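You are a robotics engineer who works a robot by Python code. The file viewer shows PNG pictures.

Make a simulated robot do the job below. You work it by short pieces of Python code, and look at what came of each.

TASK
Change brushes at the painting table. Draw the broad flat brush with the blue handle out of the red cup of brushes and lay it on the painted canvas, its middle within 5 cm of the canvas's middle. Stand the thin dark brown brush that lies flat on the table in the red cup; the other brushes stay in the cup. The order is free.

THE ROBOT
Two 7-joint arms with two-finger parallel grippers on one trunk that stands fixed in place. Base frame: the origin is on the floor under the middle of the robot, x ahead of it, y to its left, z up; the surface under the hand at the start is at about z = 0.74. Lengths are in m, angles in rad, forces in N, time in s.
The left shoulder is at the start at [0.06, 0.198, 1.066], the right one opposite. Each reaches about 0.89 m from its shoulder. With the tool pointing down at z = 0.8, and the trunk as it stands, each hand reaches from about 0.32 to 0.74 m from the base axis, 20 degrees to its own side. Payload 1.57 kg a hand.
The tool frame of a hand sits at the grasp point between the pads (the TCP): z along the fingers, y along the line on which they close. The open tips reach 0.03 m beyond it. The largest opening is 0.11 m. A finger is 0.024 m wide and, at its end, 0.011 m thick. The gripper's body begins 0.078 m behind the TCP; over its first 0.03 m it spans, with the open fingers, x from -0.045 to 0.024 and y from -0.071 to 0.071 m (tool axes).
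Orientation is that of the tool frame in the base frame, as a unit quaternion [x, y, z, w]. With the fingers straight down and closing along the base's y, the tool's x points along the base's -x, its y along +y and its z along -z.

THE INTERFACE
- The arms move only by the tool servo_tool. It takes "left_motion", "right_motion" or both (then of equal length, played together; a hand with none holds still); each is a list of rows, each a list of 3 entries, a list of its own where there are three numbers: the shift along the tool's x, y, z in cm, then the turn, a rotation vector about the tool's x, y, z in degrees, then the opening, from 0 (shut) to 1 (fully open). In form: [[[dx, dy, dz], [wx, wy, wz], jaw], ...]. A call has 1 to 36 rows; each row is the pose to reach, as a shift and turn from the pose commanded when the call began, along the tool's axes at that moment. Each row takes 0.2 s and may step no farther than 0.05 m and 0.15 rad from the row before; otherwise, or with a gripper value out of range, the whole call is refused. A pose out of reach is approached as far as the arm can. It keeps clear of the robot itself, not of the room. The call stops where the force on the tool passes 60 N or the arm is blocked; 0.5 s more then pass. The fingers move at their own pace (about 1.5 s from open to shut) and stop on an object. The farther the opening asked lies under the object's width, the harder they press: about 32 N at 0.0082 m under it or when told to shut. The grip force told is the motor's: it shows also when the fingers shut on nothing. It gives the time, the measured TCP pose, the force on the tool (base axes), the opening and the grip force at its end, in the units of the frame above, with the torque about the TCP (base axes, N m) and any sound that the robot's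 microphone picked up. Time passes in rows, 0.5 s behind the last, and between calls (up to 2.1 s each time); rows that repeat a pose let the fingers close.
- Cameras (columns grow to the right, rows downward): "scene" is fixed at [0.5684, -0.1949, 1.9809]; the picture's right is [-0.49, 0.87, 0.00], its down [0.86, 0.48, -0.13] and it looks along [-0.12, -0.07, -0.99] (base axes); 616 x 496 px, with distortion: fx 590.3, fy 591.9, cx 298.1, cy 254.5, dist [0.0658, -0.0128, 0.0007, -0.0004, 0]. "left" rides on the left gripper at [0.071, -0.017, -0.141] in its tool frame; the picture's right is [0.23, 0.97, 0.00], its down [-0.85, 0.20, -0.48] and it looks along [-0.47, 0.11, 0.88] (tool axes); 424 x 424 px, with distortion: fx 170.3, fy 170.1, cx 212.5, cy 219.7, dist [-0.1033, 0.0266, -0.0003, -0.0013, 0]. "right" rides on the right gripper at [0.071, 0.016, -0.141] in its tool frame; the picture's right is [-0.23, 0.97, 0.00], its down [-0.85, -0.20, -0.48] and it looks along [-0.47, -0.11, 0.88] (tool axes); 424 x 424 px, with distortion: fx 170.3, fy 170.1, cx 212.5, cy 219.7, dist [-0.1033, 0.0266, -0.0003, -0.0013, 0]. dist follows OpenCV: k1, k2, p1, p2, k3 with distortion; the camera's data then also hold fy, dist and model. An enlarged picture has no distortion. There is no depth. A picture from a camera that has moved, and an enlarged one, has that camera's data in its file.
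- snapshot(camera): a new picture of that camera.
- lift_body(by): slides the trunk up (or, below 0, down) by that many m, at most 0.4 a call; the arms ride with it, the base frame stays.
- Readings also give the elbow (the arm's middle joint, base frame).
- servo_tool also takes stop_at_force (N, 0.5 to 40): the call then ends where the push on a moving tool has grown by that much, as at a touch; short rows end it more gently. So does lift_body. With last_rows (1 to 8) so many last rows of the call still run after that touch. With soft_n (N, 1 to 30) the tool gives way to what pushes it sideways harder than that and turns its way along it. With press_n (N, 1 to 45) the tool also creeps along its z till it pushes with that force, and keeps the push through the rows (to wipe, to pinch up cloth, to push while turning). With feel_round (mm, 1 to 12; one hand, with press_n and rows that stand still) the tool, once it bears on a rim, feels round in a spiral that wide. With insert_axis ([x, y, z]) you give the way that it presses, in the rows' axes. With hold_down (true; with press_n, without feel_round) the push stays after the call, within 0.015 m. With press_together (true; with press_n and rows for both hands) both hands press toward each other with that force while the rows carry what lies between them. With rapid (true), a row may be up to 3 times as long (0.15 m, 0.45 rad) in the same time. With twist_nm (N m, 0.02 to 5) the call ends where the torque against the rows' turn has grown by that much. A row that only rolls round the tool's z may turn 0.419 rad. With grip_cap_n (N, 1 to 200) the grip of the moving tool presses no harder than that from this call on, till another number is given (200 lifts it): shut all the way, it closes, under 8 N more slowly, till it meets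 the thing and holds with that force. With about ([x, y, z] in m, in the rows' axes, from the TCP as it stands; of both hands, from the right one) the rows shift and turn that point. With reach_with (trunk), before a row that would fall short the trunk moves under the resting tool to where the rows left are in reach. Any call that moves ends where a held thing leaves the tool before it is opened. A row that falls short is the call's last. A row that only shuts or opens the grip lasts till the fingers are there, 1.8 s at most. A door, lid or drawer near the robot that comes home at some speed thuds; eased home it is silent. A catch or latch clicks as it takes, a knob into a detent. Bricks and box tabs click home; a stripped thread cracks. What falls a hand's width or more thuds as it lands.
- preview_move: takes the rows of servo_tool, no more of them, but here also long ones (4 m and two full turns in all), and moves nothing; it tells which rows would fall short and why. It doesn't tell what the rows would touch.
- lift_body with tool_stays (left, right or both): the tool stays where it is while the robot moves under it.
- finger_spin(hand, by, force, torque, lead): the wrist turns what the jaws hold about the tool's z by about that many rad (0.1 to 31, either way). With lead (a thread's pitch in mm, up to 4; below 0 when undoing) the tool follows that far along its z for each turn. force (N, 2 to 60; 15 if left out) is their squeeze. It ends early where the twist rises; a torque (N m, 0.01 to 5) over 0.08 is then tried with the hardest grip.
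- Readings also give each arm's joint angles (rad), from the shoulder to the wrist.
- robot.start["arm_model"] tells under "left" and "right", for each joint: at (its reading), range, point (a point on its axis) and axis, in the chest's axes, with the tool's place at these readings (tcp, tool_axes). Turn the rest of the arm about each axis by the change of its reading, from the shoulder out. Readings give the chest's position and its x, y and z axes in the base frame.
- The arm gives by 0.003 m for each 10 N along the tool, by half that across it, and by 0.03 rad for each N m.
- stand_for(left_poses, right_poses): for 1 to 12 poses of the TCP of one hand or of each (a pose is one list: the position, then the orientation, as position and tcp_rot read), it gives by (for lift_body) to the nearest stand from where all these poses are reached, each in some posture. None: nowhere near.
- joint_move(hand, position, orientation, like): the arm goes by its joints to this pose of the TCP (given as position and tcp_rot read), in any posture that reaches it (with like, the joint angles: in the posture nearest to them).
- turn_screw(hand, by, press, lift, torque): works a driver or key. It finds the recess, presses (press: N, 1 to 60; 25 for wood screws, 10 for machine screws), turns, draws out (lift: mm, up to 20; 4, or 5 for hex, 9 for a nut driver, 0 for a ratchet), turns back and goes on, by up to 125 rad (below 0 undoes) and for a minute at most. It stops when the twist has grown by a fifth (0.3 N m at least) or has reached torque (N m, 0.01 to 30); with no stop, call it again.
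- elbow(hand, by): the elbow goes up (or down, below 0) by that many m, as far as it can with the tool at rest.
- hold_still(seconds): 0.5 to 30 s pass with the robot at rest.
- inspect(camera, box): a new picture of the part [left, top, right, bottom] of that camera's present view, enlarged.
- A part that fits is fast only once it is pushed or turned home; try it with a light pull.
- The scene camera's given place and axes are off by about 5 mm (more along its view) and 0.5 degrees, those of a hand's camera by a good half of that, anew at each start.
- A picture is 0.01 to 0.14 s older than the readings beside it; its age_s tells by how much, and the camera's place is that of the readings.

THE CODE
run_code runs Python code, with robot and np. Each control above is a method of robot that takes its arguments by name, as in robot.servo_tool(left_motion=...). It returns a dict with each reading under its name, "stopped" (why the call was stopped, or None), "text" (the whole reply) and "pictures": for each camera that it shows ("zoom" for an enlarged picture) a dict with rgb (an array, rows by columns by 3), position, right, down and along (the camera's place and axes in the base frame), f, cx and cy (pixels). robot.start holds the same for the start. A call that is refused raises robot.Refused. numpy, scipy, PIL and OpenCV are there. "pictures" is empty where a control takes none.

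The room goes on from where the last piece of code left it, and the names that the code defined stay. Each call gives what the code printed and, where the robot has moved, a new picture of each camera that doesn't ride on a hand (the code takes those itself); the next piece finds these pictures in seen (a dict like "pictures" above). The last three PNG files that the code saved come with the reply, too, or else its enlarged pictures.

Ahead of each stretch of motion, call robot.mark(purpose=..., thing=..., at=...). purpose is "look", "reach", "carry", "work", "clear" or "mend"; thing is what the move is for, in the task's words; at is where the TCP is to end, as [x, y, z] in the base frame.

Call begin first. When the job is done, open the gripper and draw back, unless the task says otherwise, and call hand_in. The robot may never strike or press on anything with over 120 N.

Request:
begin()

```text
The code runs in /workdir/runs/start0.
time: 0.0
left_position: [0.5602, 0.3255, 1.0441]
left_tcp_rot: [0.0, 1.0, 0.0, -0.001]
left_ft_force: [-0.3, 0.1, 0.7]
left_moment: [0.02, 0.04, -0.02]
left_width: 0.11
left_gripper_force: 0.0
left_joint angles: [-0.291, 0.489, -0.564, 1.274, -0.091, 1.372, -0.194]
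left_elbow: [0.2308, 0.2582, 1.3203]
right_position: [0.2787, -0.4031, 1.0915]
right_tcp_rot: [-0.001, 1.0, 0.0, 0.0]
right_ft_force: [0.7, -0.5, -0.2]
right_moment: [-0.03, 0.01, 0.03]
right_width: 0.1099
right_gripper_force: 0.0
right_joint angles: [0.789, -0.45, 0.243, 2.023, -0.194, 1.372, -0.539]
right_elbow: [-0.0084, -0.2231, 1.3687]
trunk travel left (down, up): [-0.514, 0.076]
chest position: [0.0012, -0.0008, 1.0663]
chest axes: [[1.0, 0.0004, -0.0012], [-0.0004, 1.0, 0.0001], [0.0012, -0.0001, 1.0]]
at 0 s; pictures: scene
```

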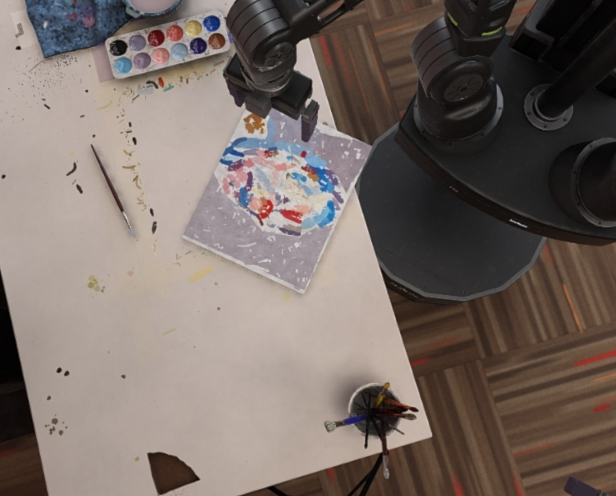

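```python
import numpy as np, cv2
from PIL import Image
print(robot.start.keys())
print(robot.start['arm_model'])
p=robot.start['pictures']['scene']
print({k:v for k,v in p.items() if k!='rgb'})
a=robot.inspect(camera='scene',box=[310,365,430,485])
Image.fromarray(a['pictures']['zoom']['rgb']).save('a.png')
print({k:v for k,v in a['pictures']['zoom'].items() if k!='rgb'})
l=robot.snapshot(camera='left'); r=robot.snapshot(camera='right')
print(l['text'])
print({k:v for k,v in l['pictures']['left'].items() if k!='rgb'})
Image.fromarray(l['pictures']['left']['rgb']).resize((848,848),Image.LANCZOS).save('l.png')
Image.fromarray(r['pictures']['right']['rgb']).resize((848,848),Image.LANCZOS).save('r.png')
```

```text
dict_keys(['stopped', 'text', 'time', 'left_position', 'left_tcp_rot', 'left_ft_force', 'left_moment', 'left_width', 'left_gripper_force', 'left_joint angles', 'left_elbow', 'right_position', 'right_tcp_rot', 'right_ft_force', 'right_moment', 'right_width', 'right_gripper_force', 'right_joint angles', 'right_elbow', 'trunk travel left (down, up)', 'chest position', 'chest axes', 'pictures', 'arm_model'])
{'left': {'at': [-0.29164, 0.48869, -0.56426, 1.27339, -0.09006, 1.372, -0.19408], 'range': [[-2.25147, 2.25147], [-1.46608, 2.05949], [-2.56563, 2.56563], [0.03491, 2.56563], [-2.86234, 2.86234], [-1.41372, 1.41372], [-3.00197, 3.00197]], 'point': [[0.0589, 0.1435, -0.1503], [0.0588, 0.1985, 0.0003], [0.1002, 0.2148, 0.0813], [0.2283, 0.2579, 0.2531], [0.3378, 0.2827, 0.2673], [0.5569, 0.3258, 0.2226], [0.557, 0.3258, 0.1526]], 'axis': [[-0.0011, 0.343, 0.9394], [0.2879, 0.8997, -0.3282], [-0.4487, -0.176, -0.8762], [-0.2093, 0.9738, -0.0884], [-0.9622, -0.189, 0.1962], [-0.1928, 0.9812, -0.0002], [-0.0013, 0.0, 1.0]], 'slides': [False, False, False, False, False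, False, False], 'tcp': [0.5573, 0.3258, -0.0204], 'tool_axes': [[-1.0, 0.0001, -0.0013], [0.0001, 1.0, 0.0], [0.0013, 0.0, -1.0]]}, 'right': {'at': [0.78819, -0.45012, 0.2419, 2.02353, -0.19408, 1.37131, -0.53913], 'range': [[-2.25147, 2.25147], [-1.46608, 2.05949], [-2.56563, 2.56563], [0.03491, 2.56563], [-2.86234, 2.86234], [-1.41372, 1.41372], [-3.00197, 3.00197]], 'point': [[0.0589, -0.1434, -0.1502], [0.0588, -0.1983, 0.0003], [0.0303, -0.2001, 0.0882], [-0.0077, -0.2247, 0.3021], [0.0849, -0.2882, 0.3156], [0.2766, -0.4027, 0.2706], [0.2767, -0.4027, 0.2006]], 'axis': [[0.0011, 0.3428, -0.9394], [0.7088, 0.6624, 0.2426], [-0.3079, -0.0188, 0.9512], [0.5362, 0.8225, 0.1899], [0.8415, -0.503, -0.1974], [0.5132, 0.8583, 0.0009], [0.0012, 0.0003, -1.0]], 'slides': [False, False, False, False, False, False, False], 'tcp': [0.2769, -0.4027, 0.0276], 'tool_axes': [[-1.0, -0.0001, -0.0012], [-0.0001, 1.0, 0.0003], [0.0012, 0.0003, -1.0]]}}
{'position': array([ 0.5684, -0.1949,  1.9809]), 'right': array([-0.4891,  0.8722,  0.    ]), 'down': array([ 0.8643,  0.4846, -0.1346]), 'along': array([-0.1174, -0.0658, -0.9909]), 'f': 590.3, 'cx': 298.1, 'cy': 254.5, 'fy': 591.9, 'dist': array([ 0.0658, -0.0128,  0.0007, -0.0004,  0.    ]), 'model': 'radial', 'age_s': 0.073}
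{'position': array([ 0.5684, -0.1949,  1.9809]), 'right': array([-0.4891,  0.8722,  0.    ]), 'down': array([ 0.8643,  0.4846, -0.1346]), 'along': array([-0.1174, -0.0658, -0.9909]), 'f': 2505.4, 'cx': 4.5, 'cy': -465.1, 'age_s': 0.073}
taken
{'position': array([0.4884, 0.3106, 1.1851]), 'right': array([-0.2271,  0.9739, -0.001 ]), 'down': array([0.8548, 0.1998, 0.4788]), 'along': array([ 0.4665,  0.1079, -0.8779]), 'f': 170.3, 'cx': 212.5, 'cy': 219.7, 'fy': 170.1, 'dist': array([-0.1033,  0.0266, -0.0003, -0.0013,  0.    ]), 'model': 'radial', 'age_s': 0.021}
at 0 s; pictures: a.png, l.png, r.png
```

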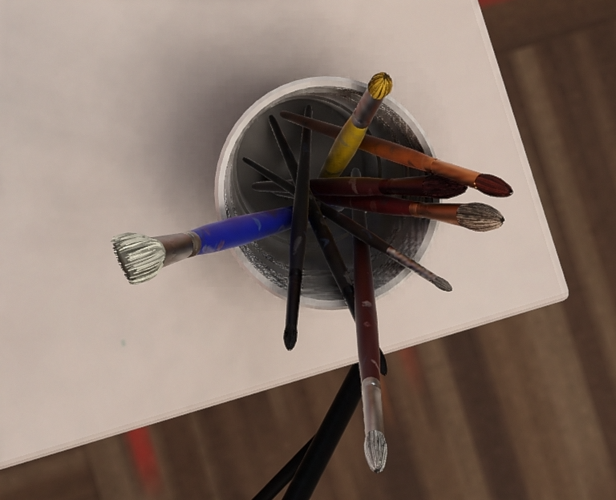

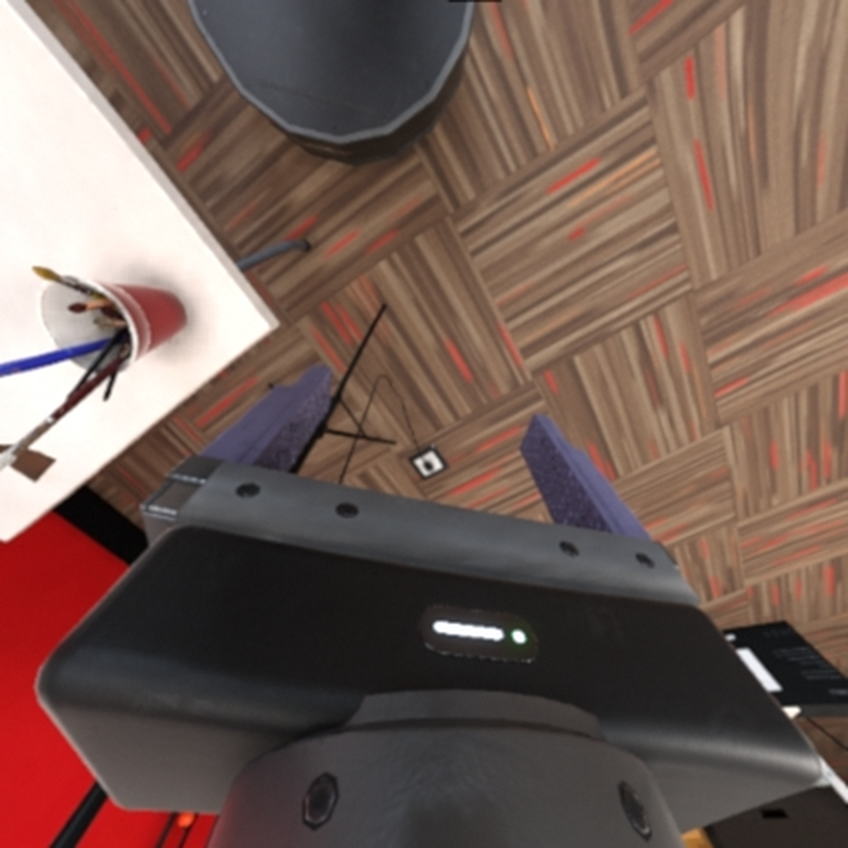

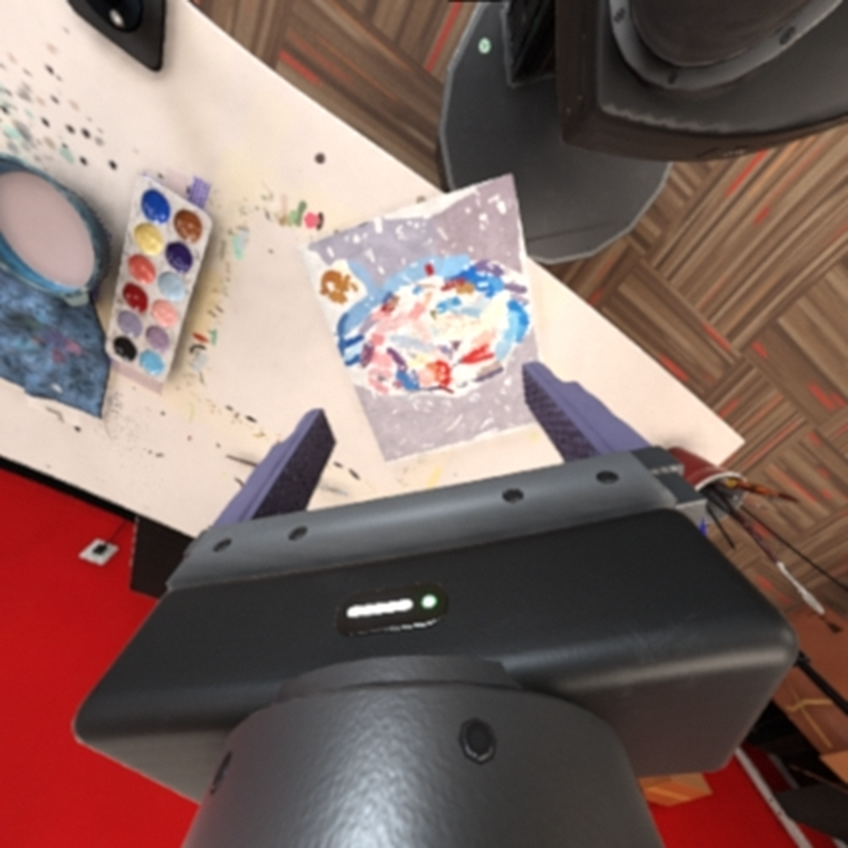

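```python
L0=l['pictures']['left']; R0=r['pictures']['right']; S0=p; Zcup=a['pictures']['zoom']
def zoom(cam,box,name):
    z=robot.inspect(camera=cam,box=box)['pictures']['zoom']
    im=Image.fromarray(z['rgb']); 
    im.save(name); print(name,im.size,{k:v for k,v in z.items() if k in('f','cx','cy')})
    return z
ZL=zoom('left',[0,110,110,250],'a.png')
ZR=zoom('right',[320,210,424,330],'b.png')
Zthin=zoom('scene',[60,135,170,245],'c.png')
```

```text
a.png (424, 424) {'f': 466.8, 'cx': 669.0, 'cy': 331.6}
b.png (424, 424) {'f': 540.4, 'cx': -341.6, 'cy': 33.9}
c.png (616, 500) {'f': 2706.6, 'cx': 1140.0, 'cy': 543.6}
at 0 s; pictures: a.png, b.png, c.png
```

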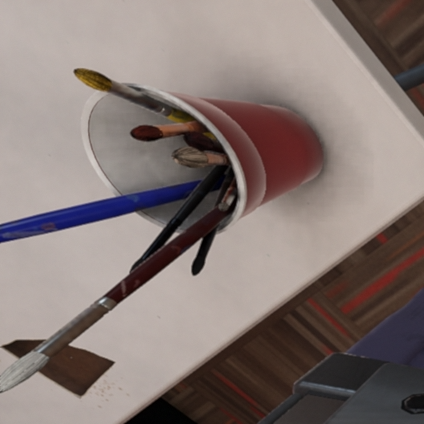

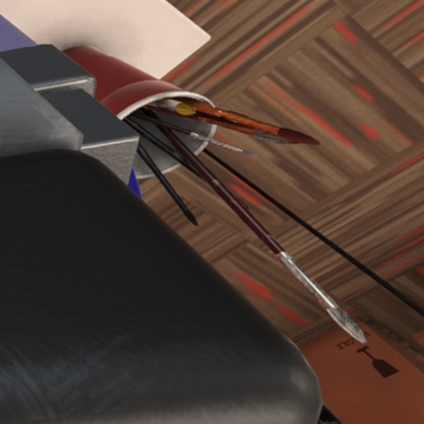

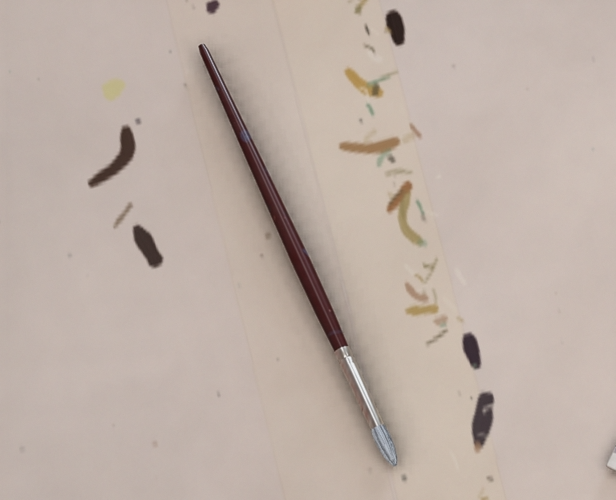

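```python
from scipy.spatial.transform import Rotation as Rot, Slerp
def ray(c,u,v):
    if 'dist' in c:
        K=np.array([[c['f'],0,c['cx']],[0,c['fy'],c['cy']],[0,0,1.]])
        x,y=cv2.undistortPointsIter(np.array([[[u,v]]],float),K,np.array(c['dist']),None,None,(cv2.TERM_CRITERIA_COUNT|cv2.TERM_CRITERIA_EPS,100,1e-9))[0,0]
    else:
        x=(u-c['cx'])/c['f']; y=(v-c['cy'])/c['f']
    d=x*np.array(c['right'])+y*np.array(c['down'])+np.array(c['along'])
    return np.array(c['position']),d/np.linalg.norm(d)
def onz(c,u,v,z):
    o,d=ray(c,u,v); return o+d*(z-o[2])/d[2]
def proj(c,P):
    P=np.atleast_2d(P)-c['position']
    x=P@c['right'];y=P@c['down'];z=P@c['along']; x=x/z;y=y/z
    if 'dist' in c:
        k1,k2,p1,p2,k3=c['dist']; r2=x*x+y*y; k=1+k1*r2+k2*r2**2+k3*r2**3
        x,y=x*k+2*p1*x*y+p2*(r2+2*x*x), y*k+p1*(r2+2*y*y)+2*p2*x*y
        return np.c_[c['f']*x+c['cx'],c['fy']*y+c['cy']]
    return np.c_[c['f']*x+c['cx'],c['f']*y+c['cy']]
def tri(obs):
    A=np.zeros((3,3));b=np.zeros(3);rs=[]
    for c,u,v in obs:
        o,d=ray(c,u,v);M=np.eye(3)-np.outer(d,d);A+=M;b+=M@o;rs.append((o,M))
    X=np.linalg.solve(A,b)
    return X.round(4),[round(float(np.linalg.norm(M@(X-o))),4) for o,M in rs]
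np.set_printoptions(precision=4,suppress=True)
print('yellow tip',tri([(Zcup,382,73),(ZL,74,72)]))
print('orange tip',tri([(Zcup,513,191),(ZL,130,132),(ZR,320,142)]))
print('long tip',tri([(Zcup,377,471),(ZR,363,342)]))
print('long ferrule start',tri([(Zcup,371,379),(ZL,108,301),(ZR,281,254)]))
print('black tip',tri([(Zcup,289,349),(ZL,132,272),(ZR,194,224)]))
print('table corner',tri([(Zcup,567,297),(L0,139.5,162),(ZR,210,37)]))
print('table corner',tri([(S0,432,436),(L0,139.5,162),(R0,372.5,220.5)]))
for n,s,rr in [('c1',(372,147),(256.5,87.5)),('c2',(183,237),(193.5,230)),('c3',(302,291),(269,211))]:
    print(n,tri([(S0,*s),(R0,*rr)]))
print('thin', onz(Zthin,202,44,0.744),onz(Zthin,341,348,0.744),onz(Zthin,395,466,0.744))
Zcan=zoom('scene',[165,85,385,305],'a.png')
ZRcan=zoom('right',[135,75,295,235],'b.png')
ZL2=zoom('left',[0,130,70,200],'c.png')
```

```text
yellow tip (array([ 0.562 , -0.0131,  0.8877]), [0.0006, 0.0006])
orange tip (array([0.5787, 0.0439, 0.9183]), [0.0076, 0.0039, 0.0064])
long tip (array([0.6977, 0.0325, 0.9943]), [0.0058, 0.0058])
long ferrule start (array([0.6726, 0.0239, 0.9395]), [0.0074, 0.0029, 0.0064])
black tip (array([ 0.6805, -0.0039,  0.8964]), [0.0088, 0.0045, 0.0066])
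table corner (array([0.6128, 0.1373, 0.7211]), [0.0063, 0.0052, 0.0079])
table corner (array([0.6121, 0.1376, 0.7225]), [0.0057, 0.0048, 0.0074])
c1 (array([ 0.1339, -0.2542,  0.7221]), [0.0021, 0.0021])
c2 (array([ 0.507 , -0.5198,  0.7175]), [0.005, 0.005])
c3 (array([ 0.4882, -0.2439,  0.7163]), [0.0119, 0.0119])
thin [ 0.4308 -0.7807  0.744 ] [ 0.5237 -0.6466  0.744 ] [ 0.5589 -0.5956  0.744 ]
a.png (616, 500) {'f': 1351.8, 'cx': 360.4, 'cy': 385.1}
b.png (424, 424) {'f': 414.3, 'cx': 204.1, 'cy': 385.1}
c.png (424, 424) {'f': 873.5, 'cx': 1204.0, 'cy': 519.9}
at 0 s; pictures: a.png, b.png, c.png
```

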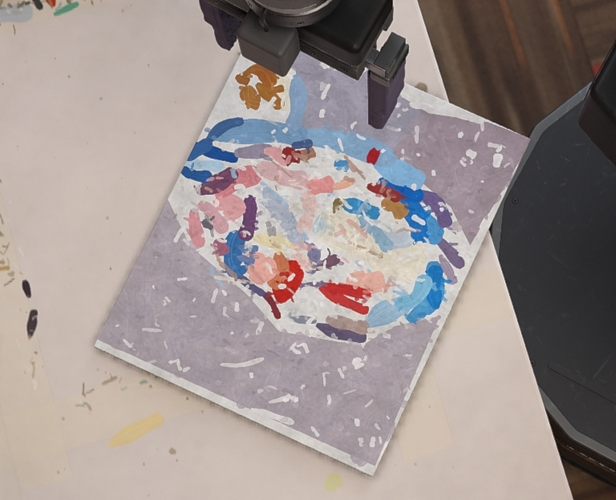

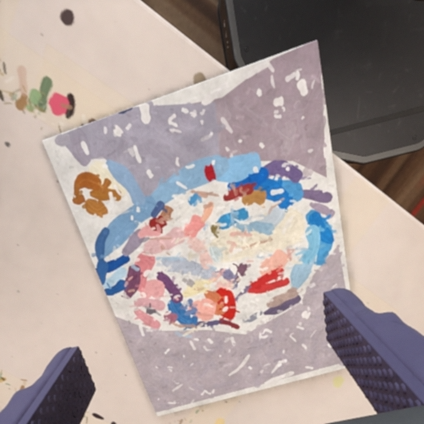

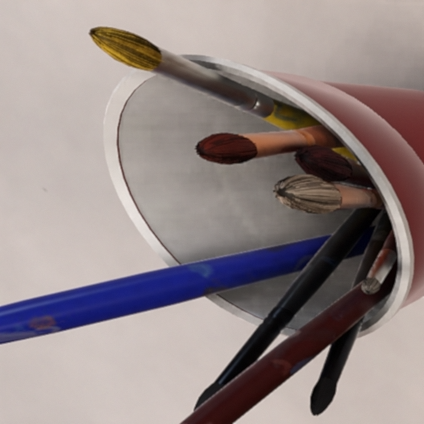

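```python
def getz(cam,box): return robot.inspect(camera=cam,box=box)['pictures']['zoom']
def ortho(cams,x0,x1,y0,y1,z,res=0.001):
    xs=np.arange(x0,x1,res);ys=np.arange(y0,y1,res)
    X,Y=np.meshgrid(xs,ys,indexing='ij'); P=np.c_[X.ravel(),Y.ravel(),np.full(X.size,z)]
    out=np.zeros(X.shape+(3,),np.uint8); best=np.full(X.shape,-1.0)
    for c in cams:
        uv=proj(c,P).astype(np.float32);h,w=c['rgb'].shape[:2]
        fr=((P-c['position'])@c['along']>0.01).reshape(X.shape)
        u=uv[:,0].reshape(X.shape);v=uv[:,1].reshape(X.shape)
        m=np.minimum(np.minimum(u,w-1-u),np.minimum(v,h-1-v)); m[~fr]=-5
        im=cv2.remap(np.ascontiguousarray(c['rgb']),u,v,cv2.INTER_LINEAR)
        k=(m>best)&(m>0); out[k]=im[k];best[k]=m[k]
    return out
Stiles=[getz('scene',[x,y,x+170,y+137]) for x in (0,140,280) for y in (0,120,240,359)]
Rtiles=[getz('right',[x,y,x+110,y+110]) for x in (0,90,180,270) for y in (0,90,170)]
Ltiles=[getz('left',[x,y,x+100,y+100]) for x in (0,70) for y in (0,85,170)]
oS=ortho(Stiles,0,1.1,-1.0,0.2,0.735); oR=ortho(Rtiles,0,1.1,-1.0,0.2,0.735); oL=ortho(Ltiles,0,1.1,-1.0,0.2,0.735)
Image.fromarray(oS).save('a.png');Image.fromarray(oR).save('b.png');Image.fromarray(oL).save('c.png')
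```

```text
at 0 s; pictures: a.png, b.png, c.png
```

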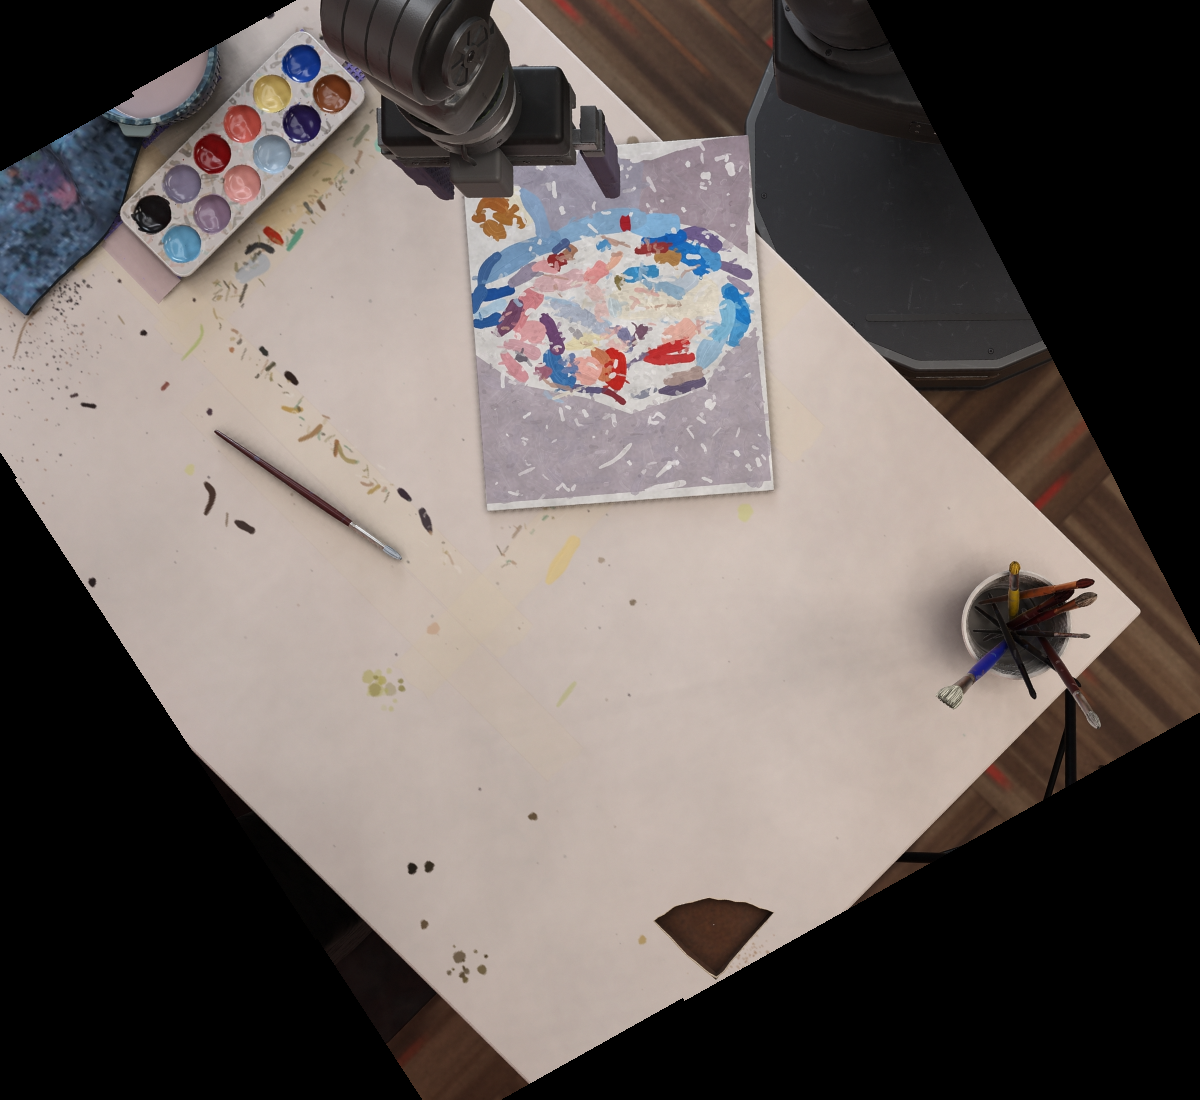

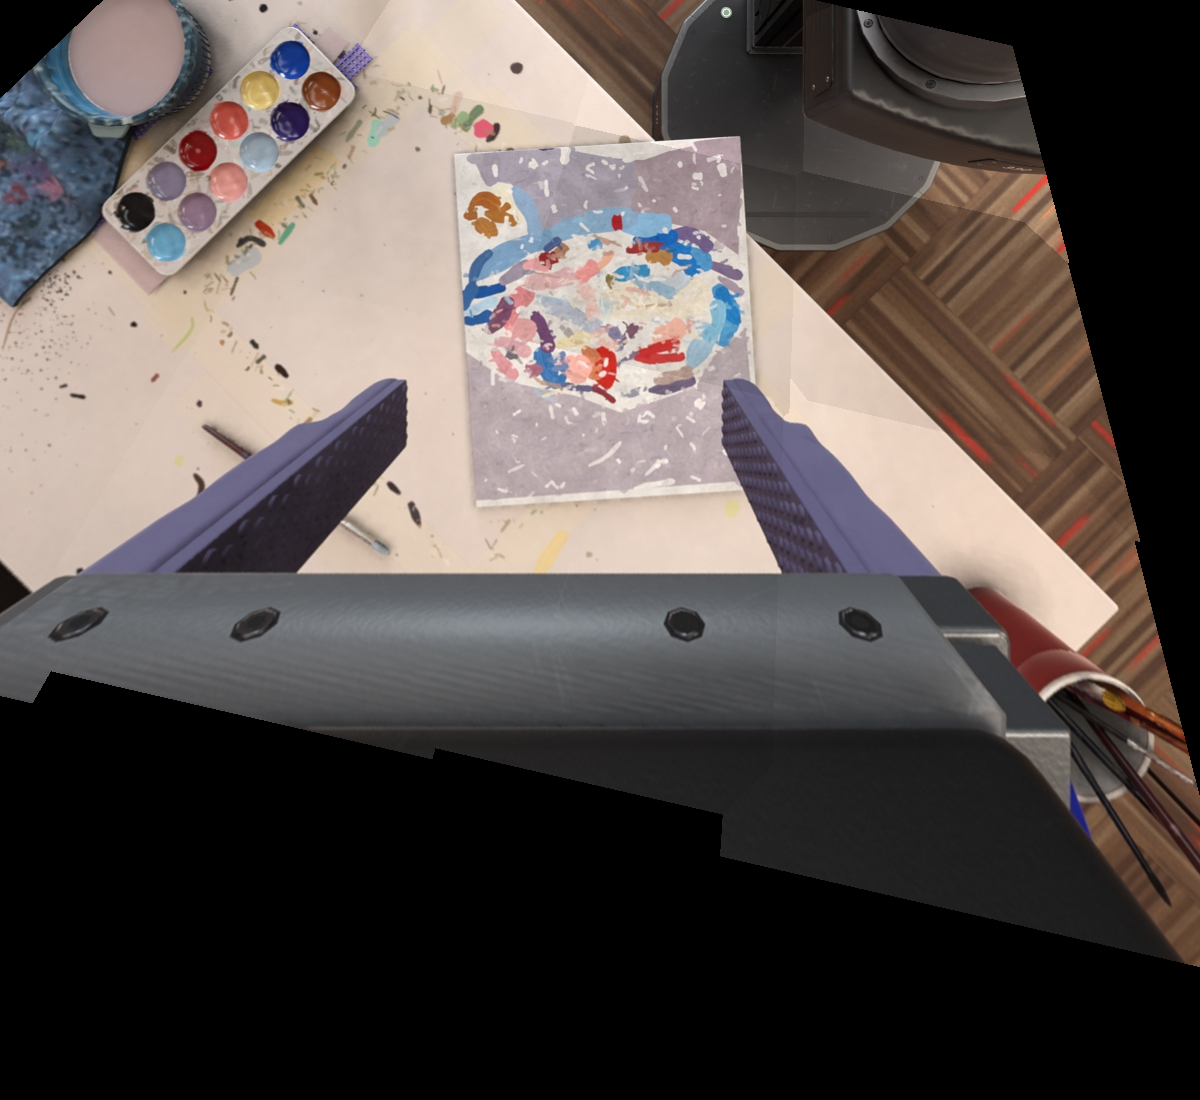

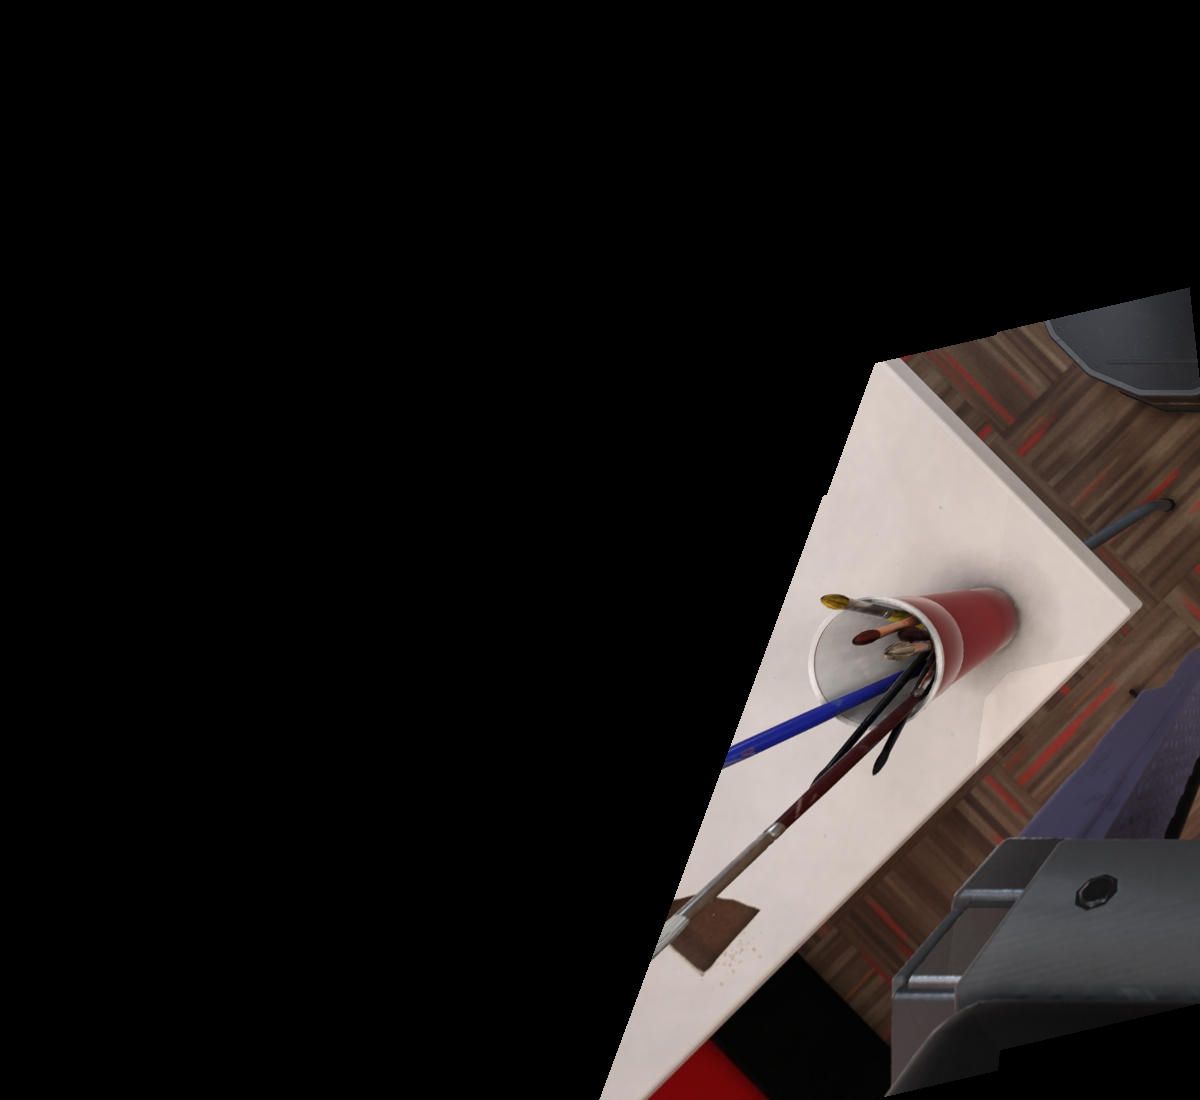

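```python
from scipy.optimize import least_squares
def o2w(c,r,z=0.735): return np.array([r/1000,-1+c/1000,z])
def g(im): return cv2.GaussianBlur(cv2.cvtColor(im,cv2.COLOR_RGB2GRAY).astype(np.float32),(0,0),1.2)
def match(A,B,c,r,h=14,s=26):
    T=A[r-h:r+h+1,c-h:c+h+1];W=B[r-h-s:r+h+s+1,c-h-s:c+h+s+1]
    m=cv2.matchTemplate(W,T,cv2.TM_CCOEFF_NORMED);_,mx,_,(x,y)=cv2.minMaxLoc(m)
    if 0<x<2*s and 0<y<2*s:
        dx=(m[y,x-1]-m[y,x+1])/(2*(m[y,x-1]-2*m[y,x]+m[y,x+1]));dy=(m[y-1,x]-m[y+1,x])/(2*(m[y-1,x]-2*m[y,x]+m[y+1,x]))
    else: dx=dy=0
    return c-s+x+dx,r-s+y+dy,mx
gS,gR,gL=g(oS),g(oR),g(oL)
tab=[(143,333),(88,405),(165,386),(291,378),(263,350),(290,408),(273,237),(255,262),(404,494),(426,520),(562,555),(744,512),(601,560),(515,535),(193,343),(320,205),(70,293),(225,295)]
can=[(497,215),(626,223),(665,255),(560,258),(515,315),(600,370),(668,352),(684,382),(615,457),(730,270),(690,165),(525,420),(640,330),(500,497)]
M=[]
for kind,lst in(('t',tab),('c',can)):
    for c,r_ in lst:
        x,y,s=match(gS,gR,c,r_); print(kind,c,r_,round(x-c,1),round(y-r_,1),round(s,2))
        if s>0.85: M.append((kind,{'S':o2w(c,r_)-S0['position'],'R':o2w(x,y)-R0['position']}))
for c,r_ in [(948,508),(716,972),(768,913)]:
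    x,y,s=match(gS,gL,c,r_,h=10);print('L',c,r_,x-c,y-r_,s)
    if s>0.7: M.append(('t',{'S':o2w(c,r_)-S0['position'],'L':o2w(x,y)-L0['position']}))
crop=np.hstack([cv2.resize(o[570:650,1080:1160],None,fx=5,fy=5,interpolation=cv2.INTER_CUBIC) for o in (oS,oR,oL)])
Image.fromarray(crop).save('a.png')
Zg=zoom('scene',[220,55,330,145],'b.png')
Zcup2=zoom('scene',[320,375,410,455],'c.png')
```

```text
t 143 333 -9.8 -8.5 0.98
t 88 405 -10.6 -9.3 0.99
t 165 386 -10.2 -8.4 0.99
t 291 378 -9.7 -7.3 0.99
t 263 350 -9.5 -6.9 0.99
t 290 408 -9.9 -7.2 0.99
t 273 237 -8.8 -6.9 0.99
t 255 262 -8.6 -6.7 0.99
t 404 494 -10.0 -6.0 0.96
t 426 520 -11.1 -6.6 1.0
t 562 555 -11.8 -5.8 0.92
t 744 512 -14.3 -2.3 0.99
t 601 560 -12.2 -5.6 0.98
t 515 535 -11.5 -6.3 0.98
t 193 343 -10.0 -7.4 0.97
t 320 205 -8.1 -5.8 1.0
t 70 293 -10.0 -9.3 0.99
t 225 295 -9.0 -7.4 0.99
c 497 215 -8.1 -2.2 0.99
c 626 223 -8.4 -0.8 1.0
c 665 255 -8.6 -0.5 0.99
c 560 258 -8.5 -2.0 0.99
c 515 315 -8.8 -2.5 0.99
c 600 370 -9.8 -1.5 0.99
c 668 352 -9.4 -0.9 0.99
c 684 382 -10.0 -1.0 0.99
c 615 457 -10.4 -2.2 0.99
c 730 270 -9.5 0.5 0.99
c 690 165 -7.9 0.6 0.98
c 525 420 -9.8 -2.6 0.99
c 640 330 -9.4 -1.0 0.99
c 500 497 -10.5 -2.9 0.91
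L 948 508 -8.185669 -0.53759766 0.8881204724311829
L 716 972 -12.768738 -2.5665283 0.7829411029815674
L 768 913 -12.953857 -2.6365967 0.9946921467781067
b.png (616, 500) {'f': 3313.8, 'cx': 437.0, 'cy': 1110.6}
c.png (616, 500) {'f': 3747.7, 'cx': -114.6, 'cy': -759.2}
at 0 s; pictures: a.png, b.png, c.png
```

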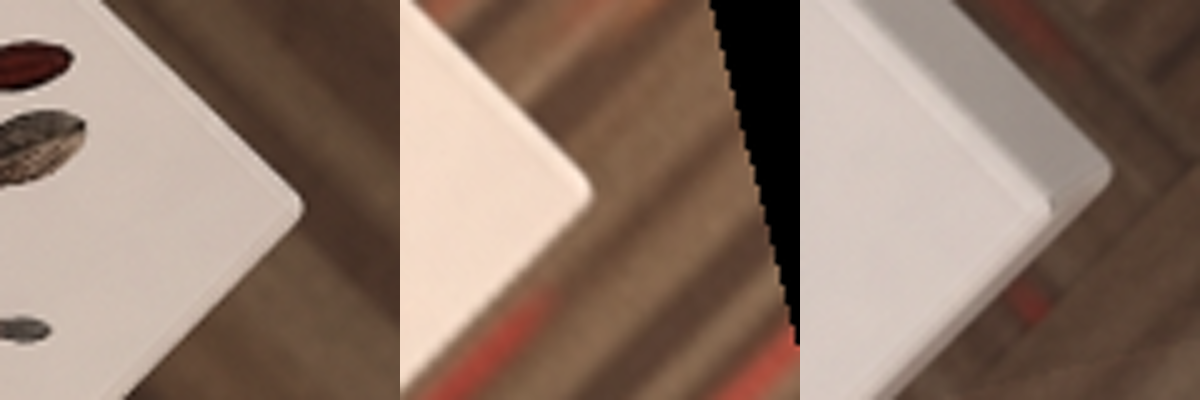

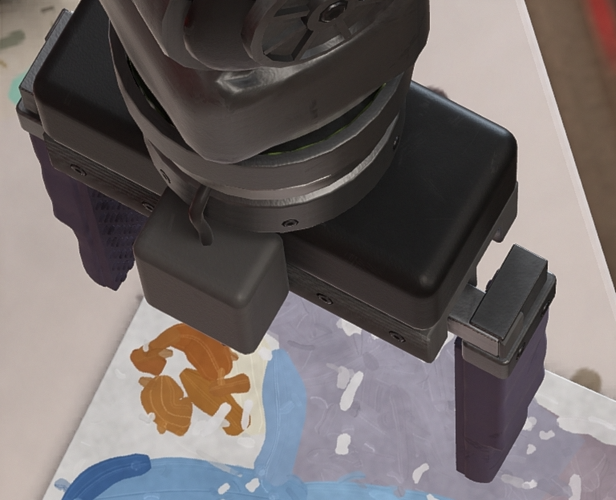

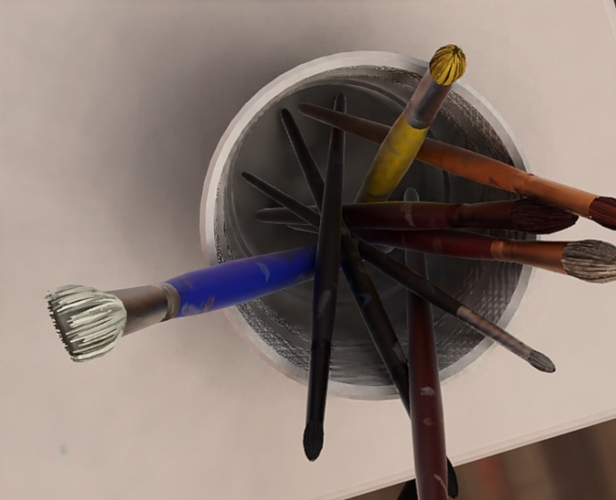

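```python
M2=list(M)
M2.append(('t',{'S':o2w(1080+296/5-.4,570+207/5-.4)-S0['position'],'R':o2w(1080+188/5-.4,570+194/5-.4)-R0['position'],'L':o2w(1080+248/5-.4,570+210/5-.4)-L0['position']}))
def fr(*obs): return ('f',{k:ray(c,u,v)[1] for k,c,u,v in obs})
M2+= [fr(('S',Zcup,513,191),('L',ZL,130,132),('R',ZR,320,142)),
      fr(('S',Zcup,371,382),('L',ZL,107,302),('R',ZR,282,255)),
      fr(('S',Zcup,289,349),('L',ZL,131,273),('R',ZR,194,224)),
      fr(('S',Zcup,377,471),('R',ZR,363,342)),
      fr(('S',Zcup2,455,52),('L',ZL2,90,33)),
      fr(('S',Zcup2,555,369),('L',ZL2,368,290),('R',ZR,256,155))]
P0={'S':S0['position'],'R':R0['position'],'L':L0['position']}
idx={'S':0,'R':6,'L':12}
def solveM(x,kind,ob):
    rs=[(P0[k]+x[idx[k]:idx[k]+3],Rot.from_rotvec(x[idx[k]+3:idx[k]+6]).apply(d/np.linalg.norm(d))) for k,d in ob.items()]
    A=np.zeros((3,3));b=np.zeros(3)
    for o,d in rs:
        Mx=np.eye(3)-np.outer(d,d);A+=Mx;b+=Mx@o
    if kind!='f':
        z=x[18] if kind=='t' else x[19]; A[2,2]+=1e4;b[2]+=1e4*z
    X=np.linalg.solve(A,b)
    return X,np.concatenate([np.cross(d,X-o) for o,d in rs])
tipR=np.array([0.2787+0.009,-0.4031+0.0605,1.0915-0.03])
def res(x):
    out=[solveM(x,k,ob)[1]/(0.0005 if k!='f' else 0.001) for k,ob in M2]
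    out+= [x[0:3]/np.array([.005,.005,.008]),x[3:6]/0.007,x[6:9]/.0025,x[9:12]/.004,x[12:15]/.0025,x[15:18]/.004]
    d=Rot.from_rotvec(x[3:6]).apply(ray(Zg,478,481)[1]);out.append(np.cross(d,tipR-P0['S']-x[:3])/0.002)
    return np.concatenate(out)
x0=np.zeros(20);x0[18]=.73;x0[19]=.74
sol=least_squares(res,x0,loss='soft_l1');xb=sol.x
print(xb, sol.cost); print(np.sqrt(np.diag(np.linalg.inv(sol.jac.T@sol.jac))))
for k,ob in M2[-10:]:
    X,e=solveM(xb,k,ob);print(k,X,np.abs(e).max().round(4))
print(res(xb)[-3:])
```

```text
[-0.0024 -0.0026 -0.0019 -0.006   0.0004 -0.0084 -0.0038 -0.0012  0.0026
  0.0053 -0.002   0.0027  0.0002 -0.0004 -0.0006 -0.0001  0.0029  0.0003
  0.733   0.7372] 14.360429244720269
[0.0032 0.0032 0.0043 0.0027 0.0027 0.0029 0.0029 0.0021 0.0025 0.0014
 0.0024 0.0029 0.0021 0.0024 0.0023 0.0028 0.0025 0.0029 0.0037 0.0037]
t [ 0.5064 -0.0617  0.733 ] 0.0001
t [ 0.9686 -0.2974  0.733 ] 0.0001
t [ 0.9097 -0.2452  0.733 ] 0.0002
t [0.6108 0.1281 0.733 ] 0.0003
f [0.577  0.0412 0.9198] 0.0006
f [0.6713 0.0214 0.9416] 0.0006
f [ 0.6787 -0.0067  0.8982] 0.001
f [0.692  0.0251 1.0018] 0.0
f [ 0.562  -0.0196  0.8815] 0.0001
f [0.6264 0.0457 0.8807] 0.0005
[-0.9147  1.4357  0.0503]
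at 0 s; pictures: none, as the robot has not moved
```

```python
Rt0={'L':Rot.from_quat(robot.start['left_tcp_rot']),'R':Rot.from_quat(robot.start['right_tcp_rot'])}
C0={'L':L0,'R':R0}
def axes(c): return np.c_[c['right'],c['down'],c['along']]
def cor(c,k,x=None):
    x=xb if x is None else x
    c2=dict(c); t=x[idx[k]:idx[k]+3]; w=x[idx[k]+3:idx[k]+6]
    if k!='S':
        Rr=axes(c)@axes(C0[k]).T; t=Rr@t; w=Rr@w
    Rw=Rot.from_rotvec(w)
    c2['position']=c['position']+t
    for a_ in('right','down','along'): c2[a_]=Rw.apply(c[a_])
    return c2
cS2=cor(Zcup2,'S');cS=cor(Zcup,'S');cL=cor(ZL,'L');cL2=cor(ZL2,'L');cR=cor(ZR,'R')
rimS=[(200,225),(215,155),(262,90),(360,51),(405,55),(500,115),(530,168),(530,285),(480,360),(365,400),(290,378),(240,335)]
rimL=[(104,140),(112,90),(125,215),(160,258),(200,55),(260,72),(330,110),(385,175),(412,250),(400,305),(250,320)]
rimR=[(215,110),(216,128),(190,93),(150,97),(170,172)]
def rr(q):
    return np.array([np.linalg.norm(onz(c,u,v,q[2])[:2]-q[:2])-q[3] for c,l_ in((cS2,rimS),(cL2,rimL),(cR,rimR)) for u,v in l_])
s=least_squares(rr,[.62,0,.86,.05],loss='soft_l1',f_scale=.001);print('rim',s.x,rr(s.x)); rim=s.x
def plane(c,p1,p2):
    o,d1=ray(c,*p1);_,d2=ray(c,*p2);n=np.cross(d1,d2);n/=np.linalg.norm(n);return n,n@o
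def hit(c,uv,pl):
    o,d=ray(c,*uv);return o+d*(pl[1]-pl[0]@o)/(pl[0]@d)
plL=plane(cL2,(0,325),(330,249))
for n,uv in [('in',(312,264)),('ferrule',(172,299)),('bristle start',(122,311)),('tip',(60,327))]:
    print('blue',n,hit(cS2,uv,plL))
print('planes',plL,plane(cS2,(312,264),(172,299)))
ct=cor(Zthin,'S');print('thin', onz(ct,202,44,0.737),onz(ct,341,348,0.737),onz(ct,395,466,0.737))
cc=cor(Zcan,'S');cr=cor(ZRcan,'R')
can4=np.array([onz(cc,529,139,.737),onz(cc,373,475,.737),onz(cc,94,346,.737),onz(cr,41,140,.737)]);print(can4,can4.mean(0))
print('cup base',onz(cL,323,160,.733),onz(cL,300,112,.733),onz(cL,317,177,.733))
```

```text
rim [ 0.6178 -0.0131  0.8499  0.05  ] [ 0.     -0.0005 -0.0003 -0.0002 -0.0001 -0.0003 -0.0003 -0.0007 -0.0005
 -0.0001 -0.     -0.0001 -0.0003  0.0003  0.0014  0.0004 -0.0001 -0.0002
  0.002   0.0014  0.0005 -0.0005 -0.0016 -0.0008  0.0006 -0.0006  0.0013
  0.0027]
blue in [ 0.6386 -0.0166  0.8093]
blue ferrule [ 0.6592 -0.0619  0.9116]
blue bristle start [ 0.6657 -0.0762  0.9429]
blue tip [ 0.6733 -0.0928  0.9812]
planes (array([0.9093, 0.4162, 0.0008]), np.float64(0.5744297774379615)) (array([-0.7295, -0.6676, -0.1485]), np.float64(-0.5749966385928171))
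thin [ 0.422  -0.7937  0.737 ] [ 0.5167 -0.6592  0.737 ] [ 0.5526 -0.6081  0.737 ]
[[ 0.1333 -0.2595  0.737 ]
 [ 0.4851 -0.2359  0.737 ]
 [ 0.5048 -0.5217  0.737 ]
 [ 0.151  -0.5457  0.737 ]] [ 0.3186 -0.3907  0.737 ]
cup base [0.6248 0.0158 0.733 ] [0.5873 0.0008 0.733 ] [0.6419 0.0086 0.733 ]
at 0 s; pictures: none, as the robot has not moved
```

```python
pR=np.array(robot.start['right_position']);RR=Rt0['R']
def planeview(cams,o,ex,ey,n1,n2,res):
    I,J=np.meshgrid(np.arange(n1),np.arange(n2),indexing='ij');P=o+J.reshape(-1,1)*res*ex+I.reshape(-1,1)*res*ey
    c=cams;uv=proj(c,P).astype(np.float32)
    return cv2.remap(np.ascontiguousarray(c['rgb']),uv[:,0].reshape(n1,n2),uv[:,1].reshape(n1,n2),cv2.INTER_LINEAR)
Zf1=zoom('right',[100,190,180,270],'a.png');Zf2=zoom('right',[250,165,330,245],'b.png')
ims=[]
for Zf,yy in((Zf1,-.055),(Zf2,.055)):
    im=planeview(Zf,pR+RR.apply([-.03,yy,-.06]),RR.apply([1,0,0]),RR.apply([0,0,1]),550,300,.0002)
    im=np.clip(im.astype(float)*1.8,0,255).astype(np.uint8)
    for k in range(0,550,50): cv2.line(im,(0,k),(300,k),(0,255,0) if k!=300 else (255,0,0),1)
    for k in range(0,300,50): cv2.line(im,(k,0),(k,550),(0,255,0) if k!=150 else (255,0,0),1)
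    ims.append(im)
Image.fromarray(np.hstack(ims)).save('c.png')
AM=robot.start['arm_model']; chest=np.array(robot.start['chest position']); chA=np.array(robot.start['chest axes']).T
def fk(q,h='right'):
    m=AM[h];Rm=np.eye(3);t=np.zeros(3);pts=[]
    for i in range(7):
        a_=np.array(m['axis'][i]);a_=a_/np.linalg.norm(a_);p_=np.array(m['point'][i])
        pts.append(chest+chA@(Rm@p_+t))
        Ri=Rot.from_rotvec(a_*(q[i]-m['at'][i])).as_matrix()
        t=Rm@(p_-Ri@p_)+t;Rm=Rm@Ri
    return chest+chA@(Rm@np.array(m['tcp'])+t),chA@Rm@np.array(m['tool_axes']).T,np.array(pts)
q0=np.array(robot.start['right_joint angles']);print(fk(q0))
for q4 in(0.035,.1,.2,.3,.5,.7,.9):
    q=q0.copy();q[3]=q4;pts=fk(q)[2];print(q4,np.linalg.norm(pts[5]-pts[1]))
B1=hit(cS2,(312,264),plL);B2=hit(cS2,(172,299),plL)
print(proj(cR,[B1+(B2-B1)*t for t in(0,.2,.4,.6,.8,1)]))
```

```text
a.png (424, 424) {'f': 844.3, 'cx': 585.7, 'cy': 157.6}
b.png (424, 424) {'f': 828.2, 'cx': -183.5, 'cy': 288.1}
(array([ 0.2783, -0.4033,  1.0937]), array([[-1.    , -0.0006, -0.0005],
       [-0.0006,  1.    ,  0.0003],
       [ 0.0005,  0.0003, -1.    ]]), array([[ 0.06  , -0.1442,  0.916 ],
       [ 0.0601, -0.1991,  1.0665],
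       [ 0.0317, -0.2009,  1.1545],
       [-0.0059, -0.2255,  1.3684],
       [ 0.0867, -0.2889,  1.3818],
       [ 0.2784, -0.4033,  1.3367],
       [ 0.2784, -0.4033,  1.2667]]))
0.035 0.644191117530754
0.1 0.645830093555197
0.2 0.6470215938889454
0.3 0.6465986404168648
0.5 0.6409176757429286
0.7 0.6288442609594772
0.9 0.6104997028624612
[[115.175  127.6166]
 [120.315  145.879 ]
 [125.7605 165.2273]
 [131.5398 185.7612]
 [137.6844 207.593 ]
 [144.23   230.85  ]]
at 0 s; pictures: a.png, b.png, c.png
```

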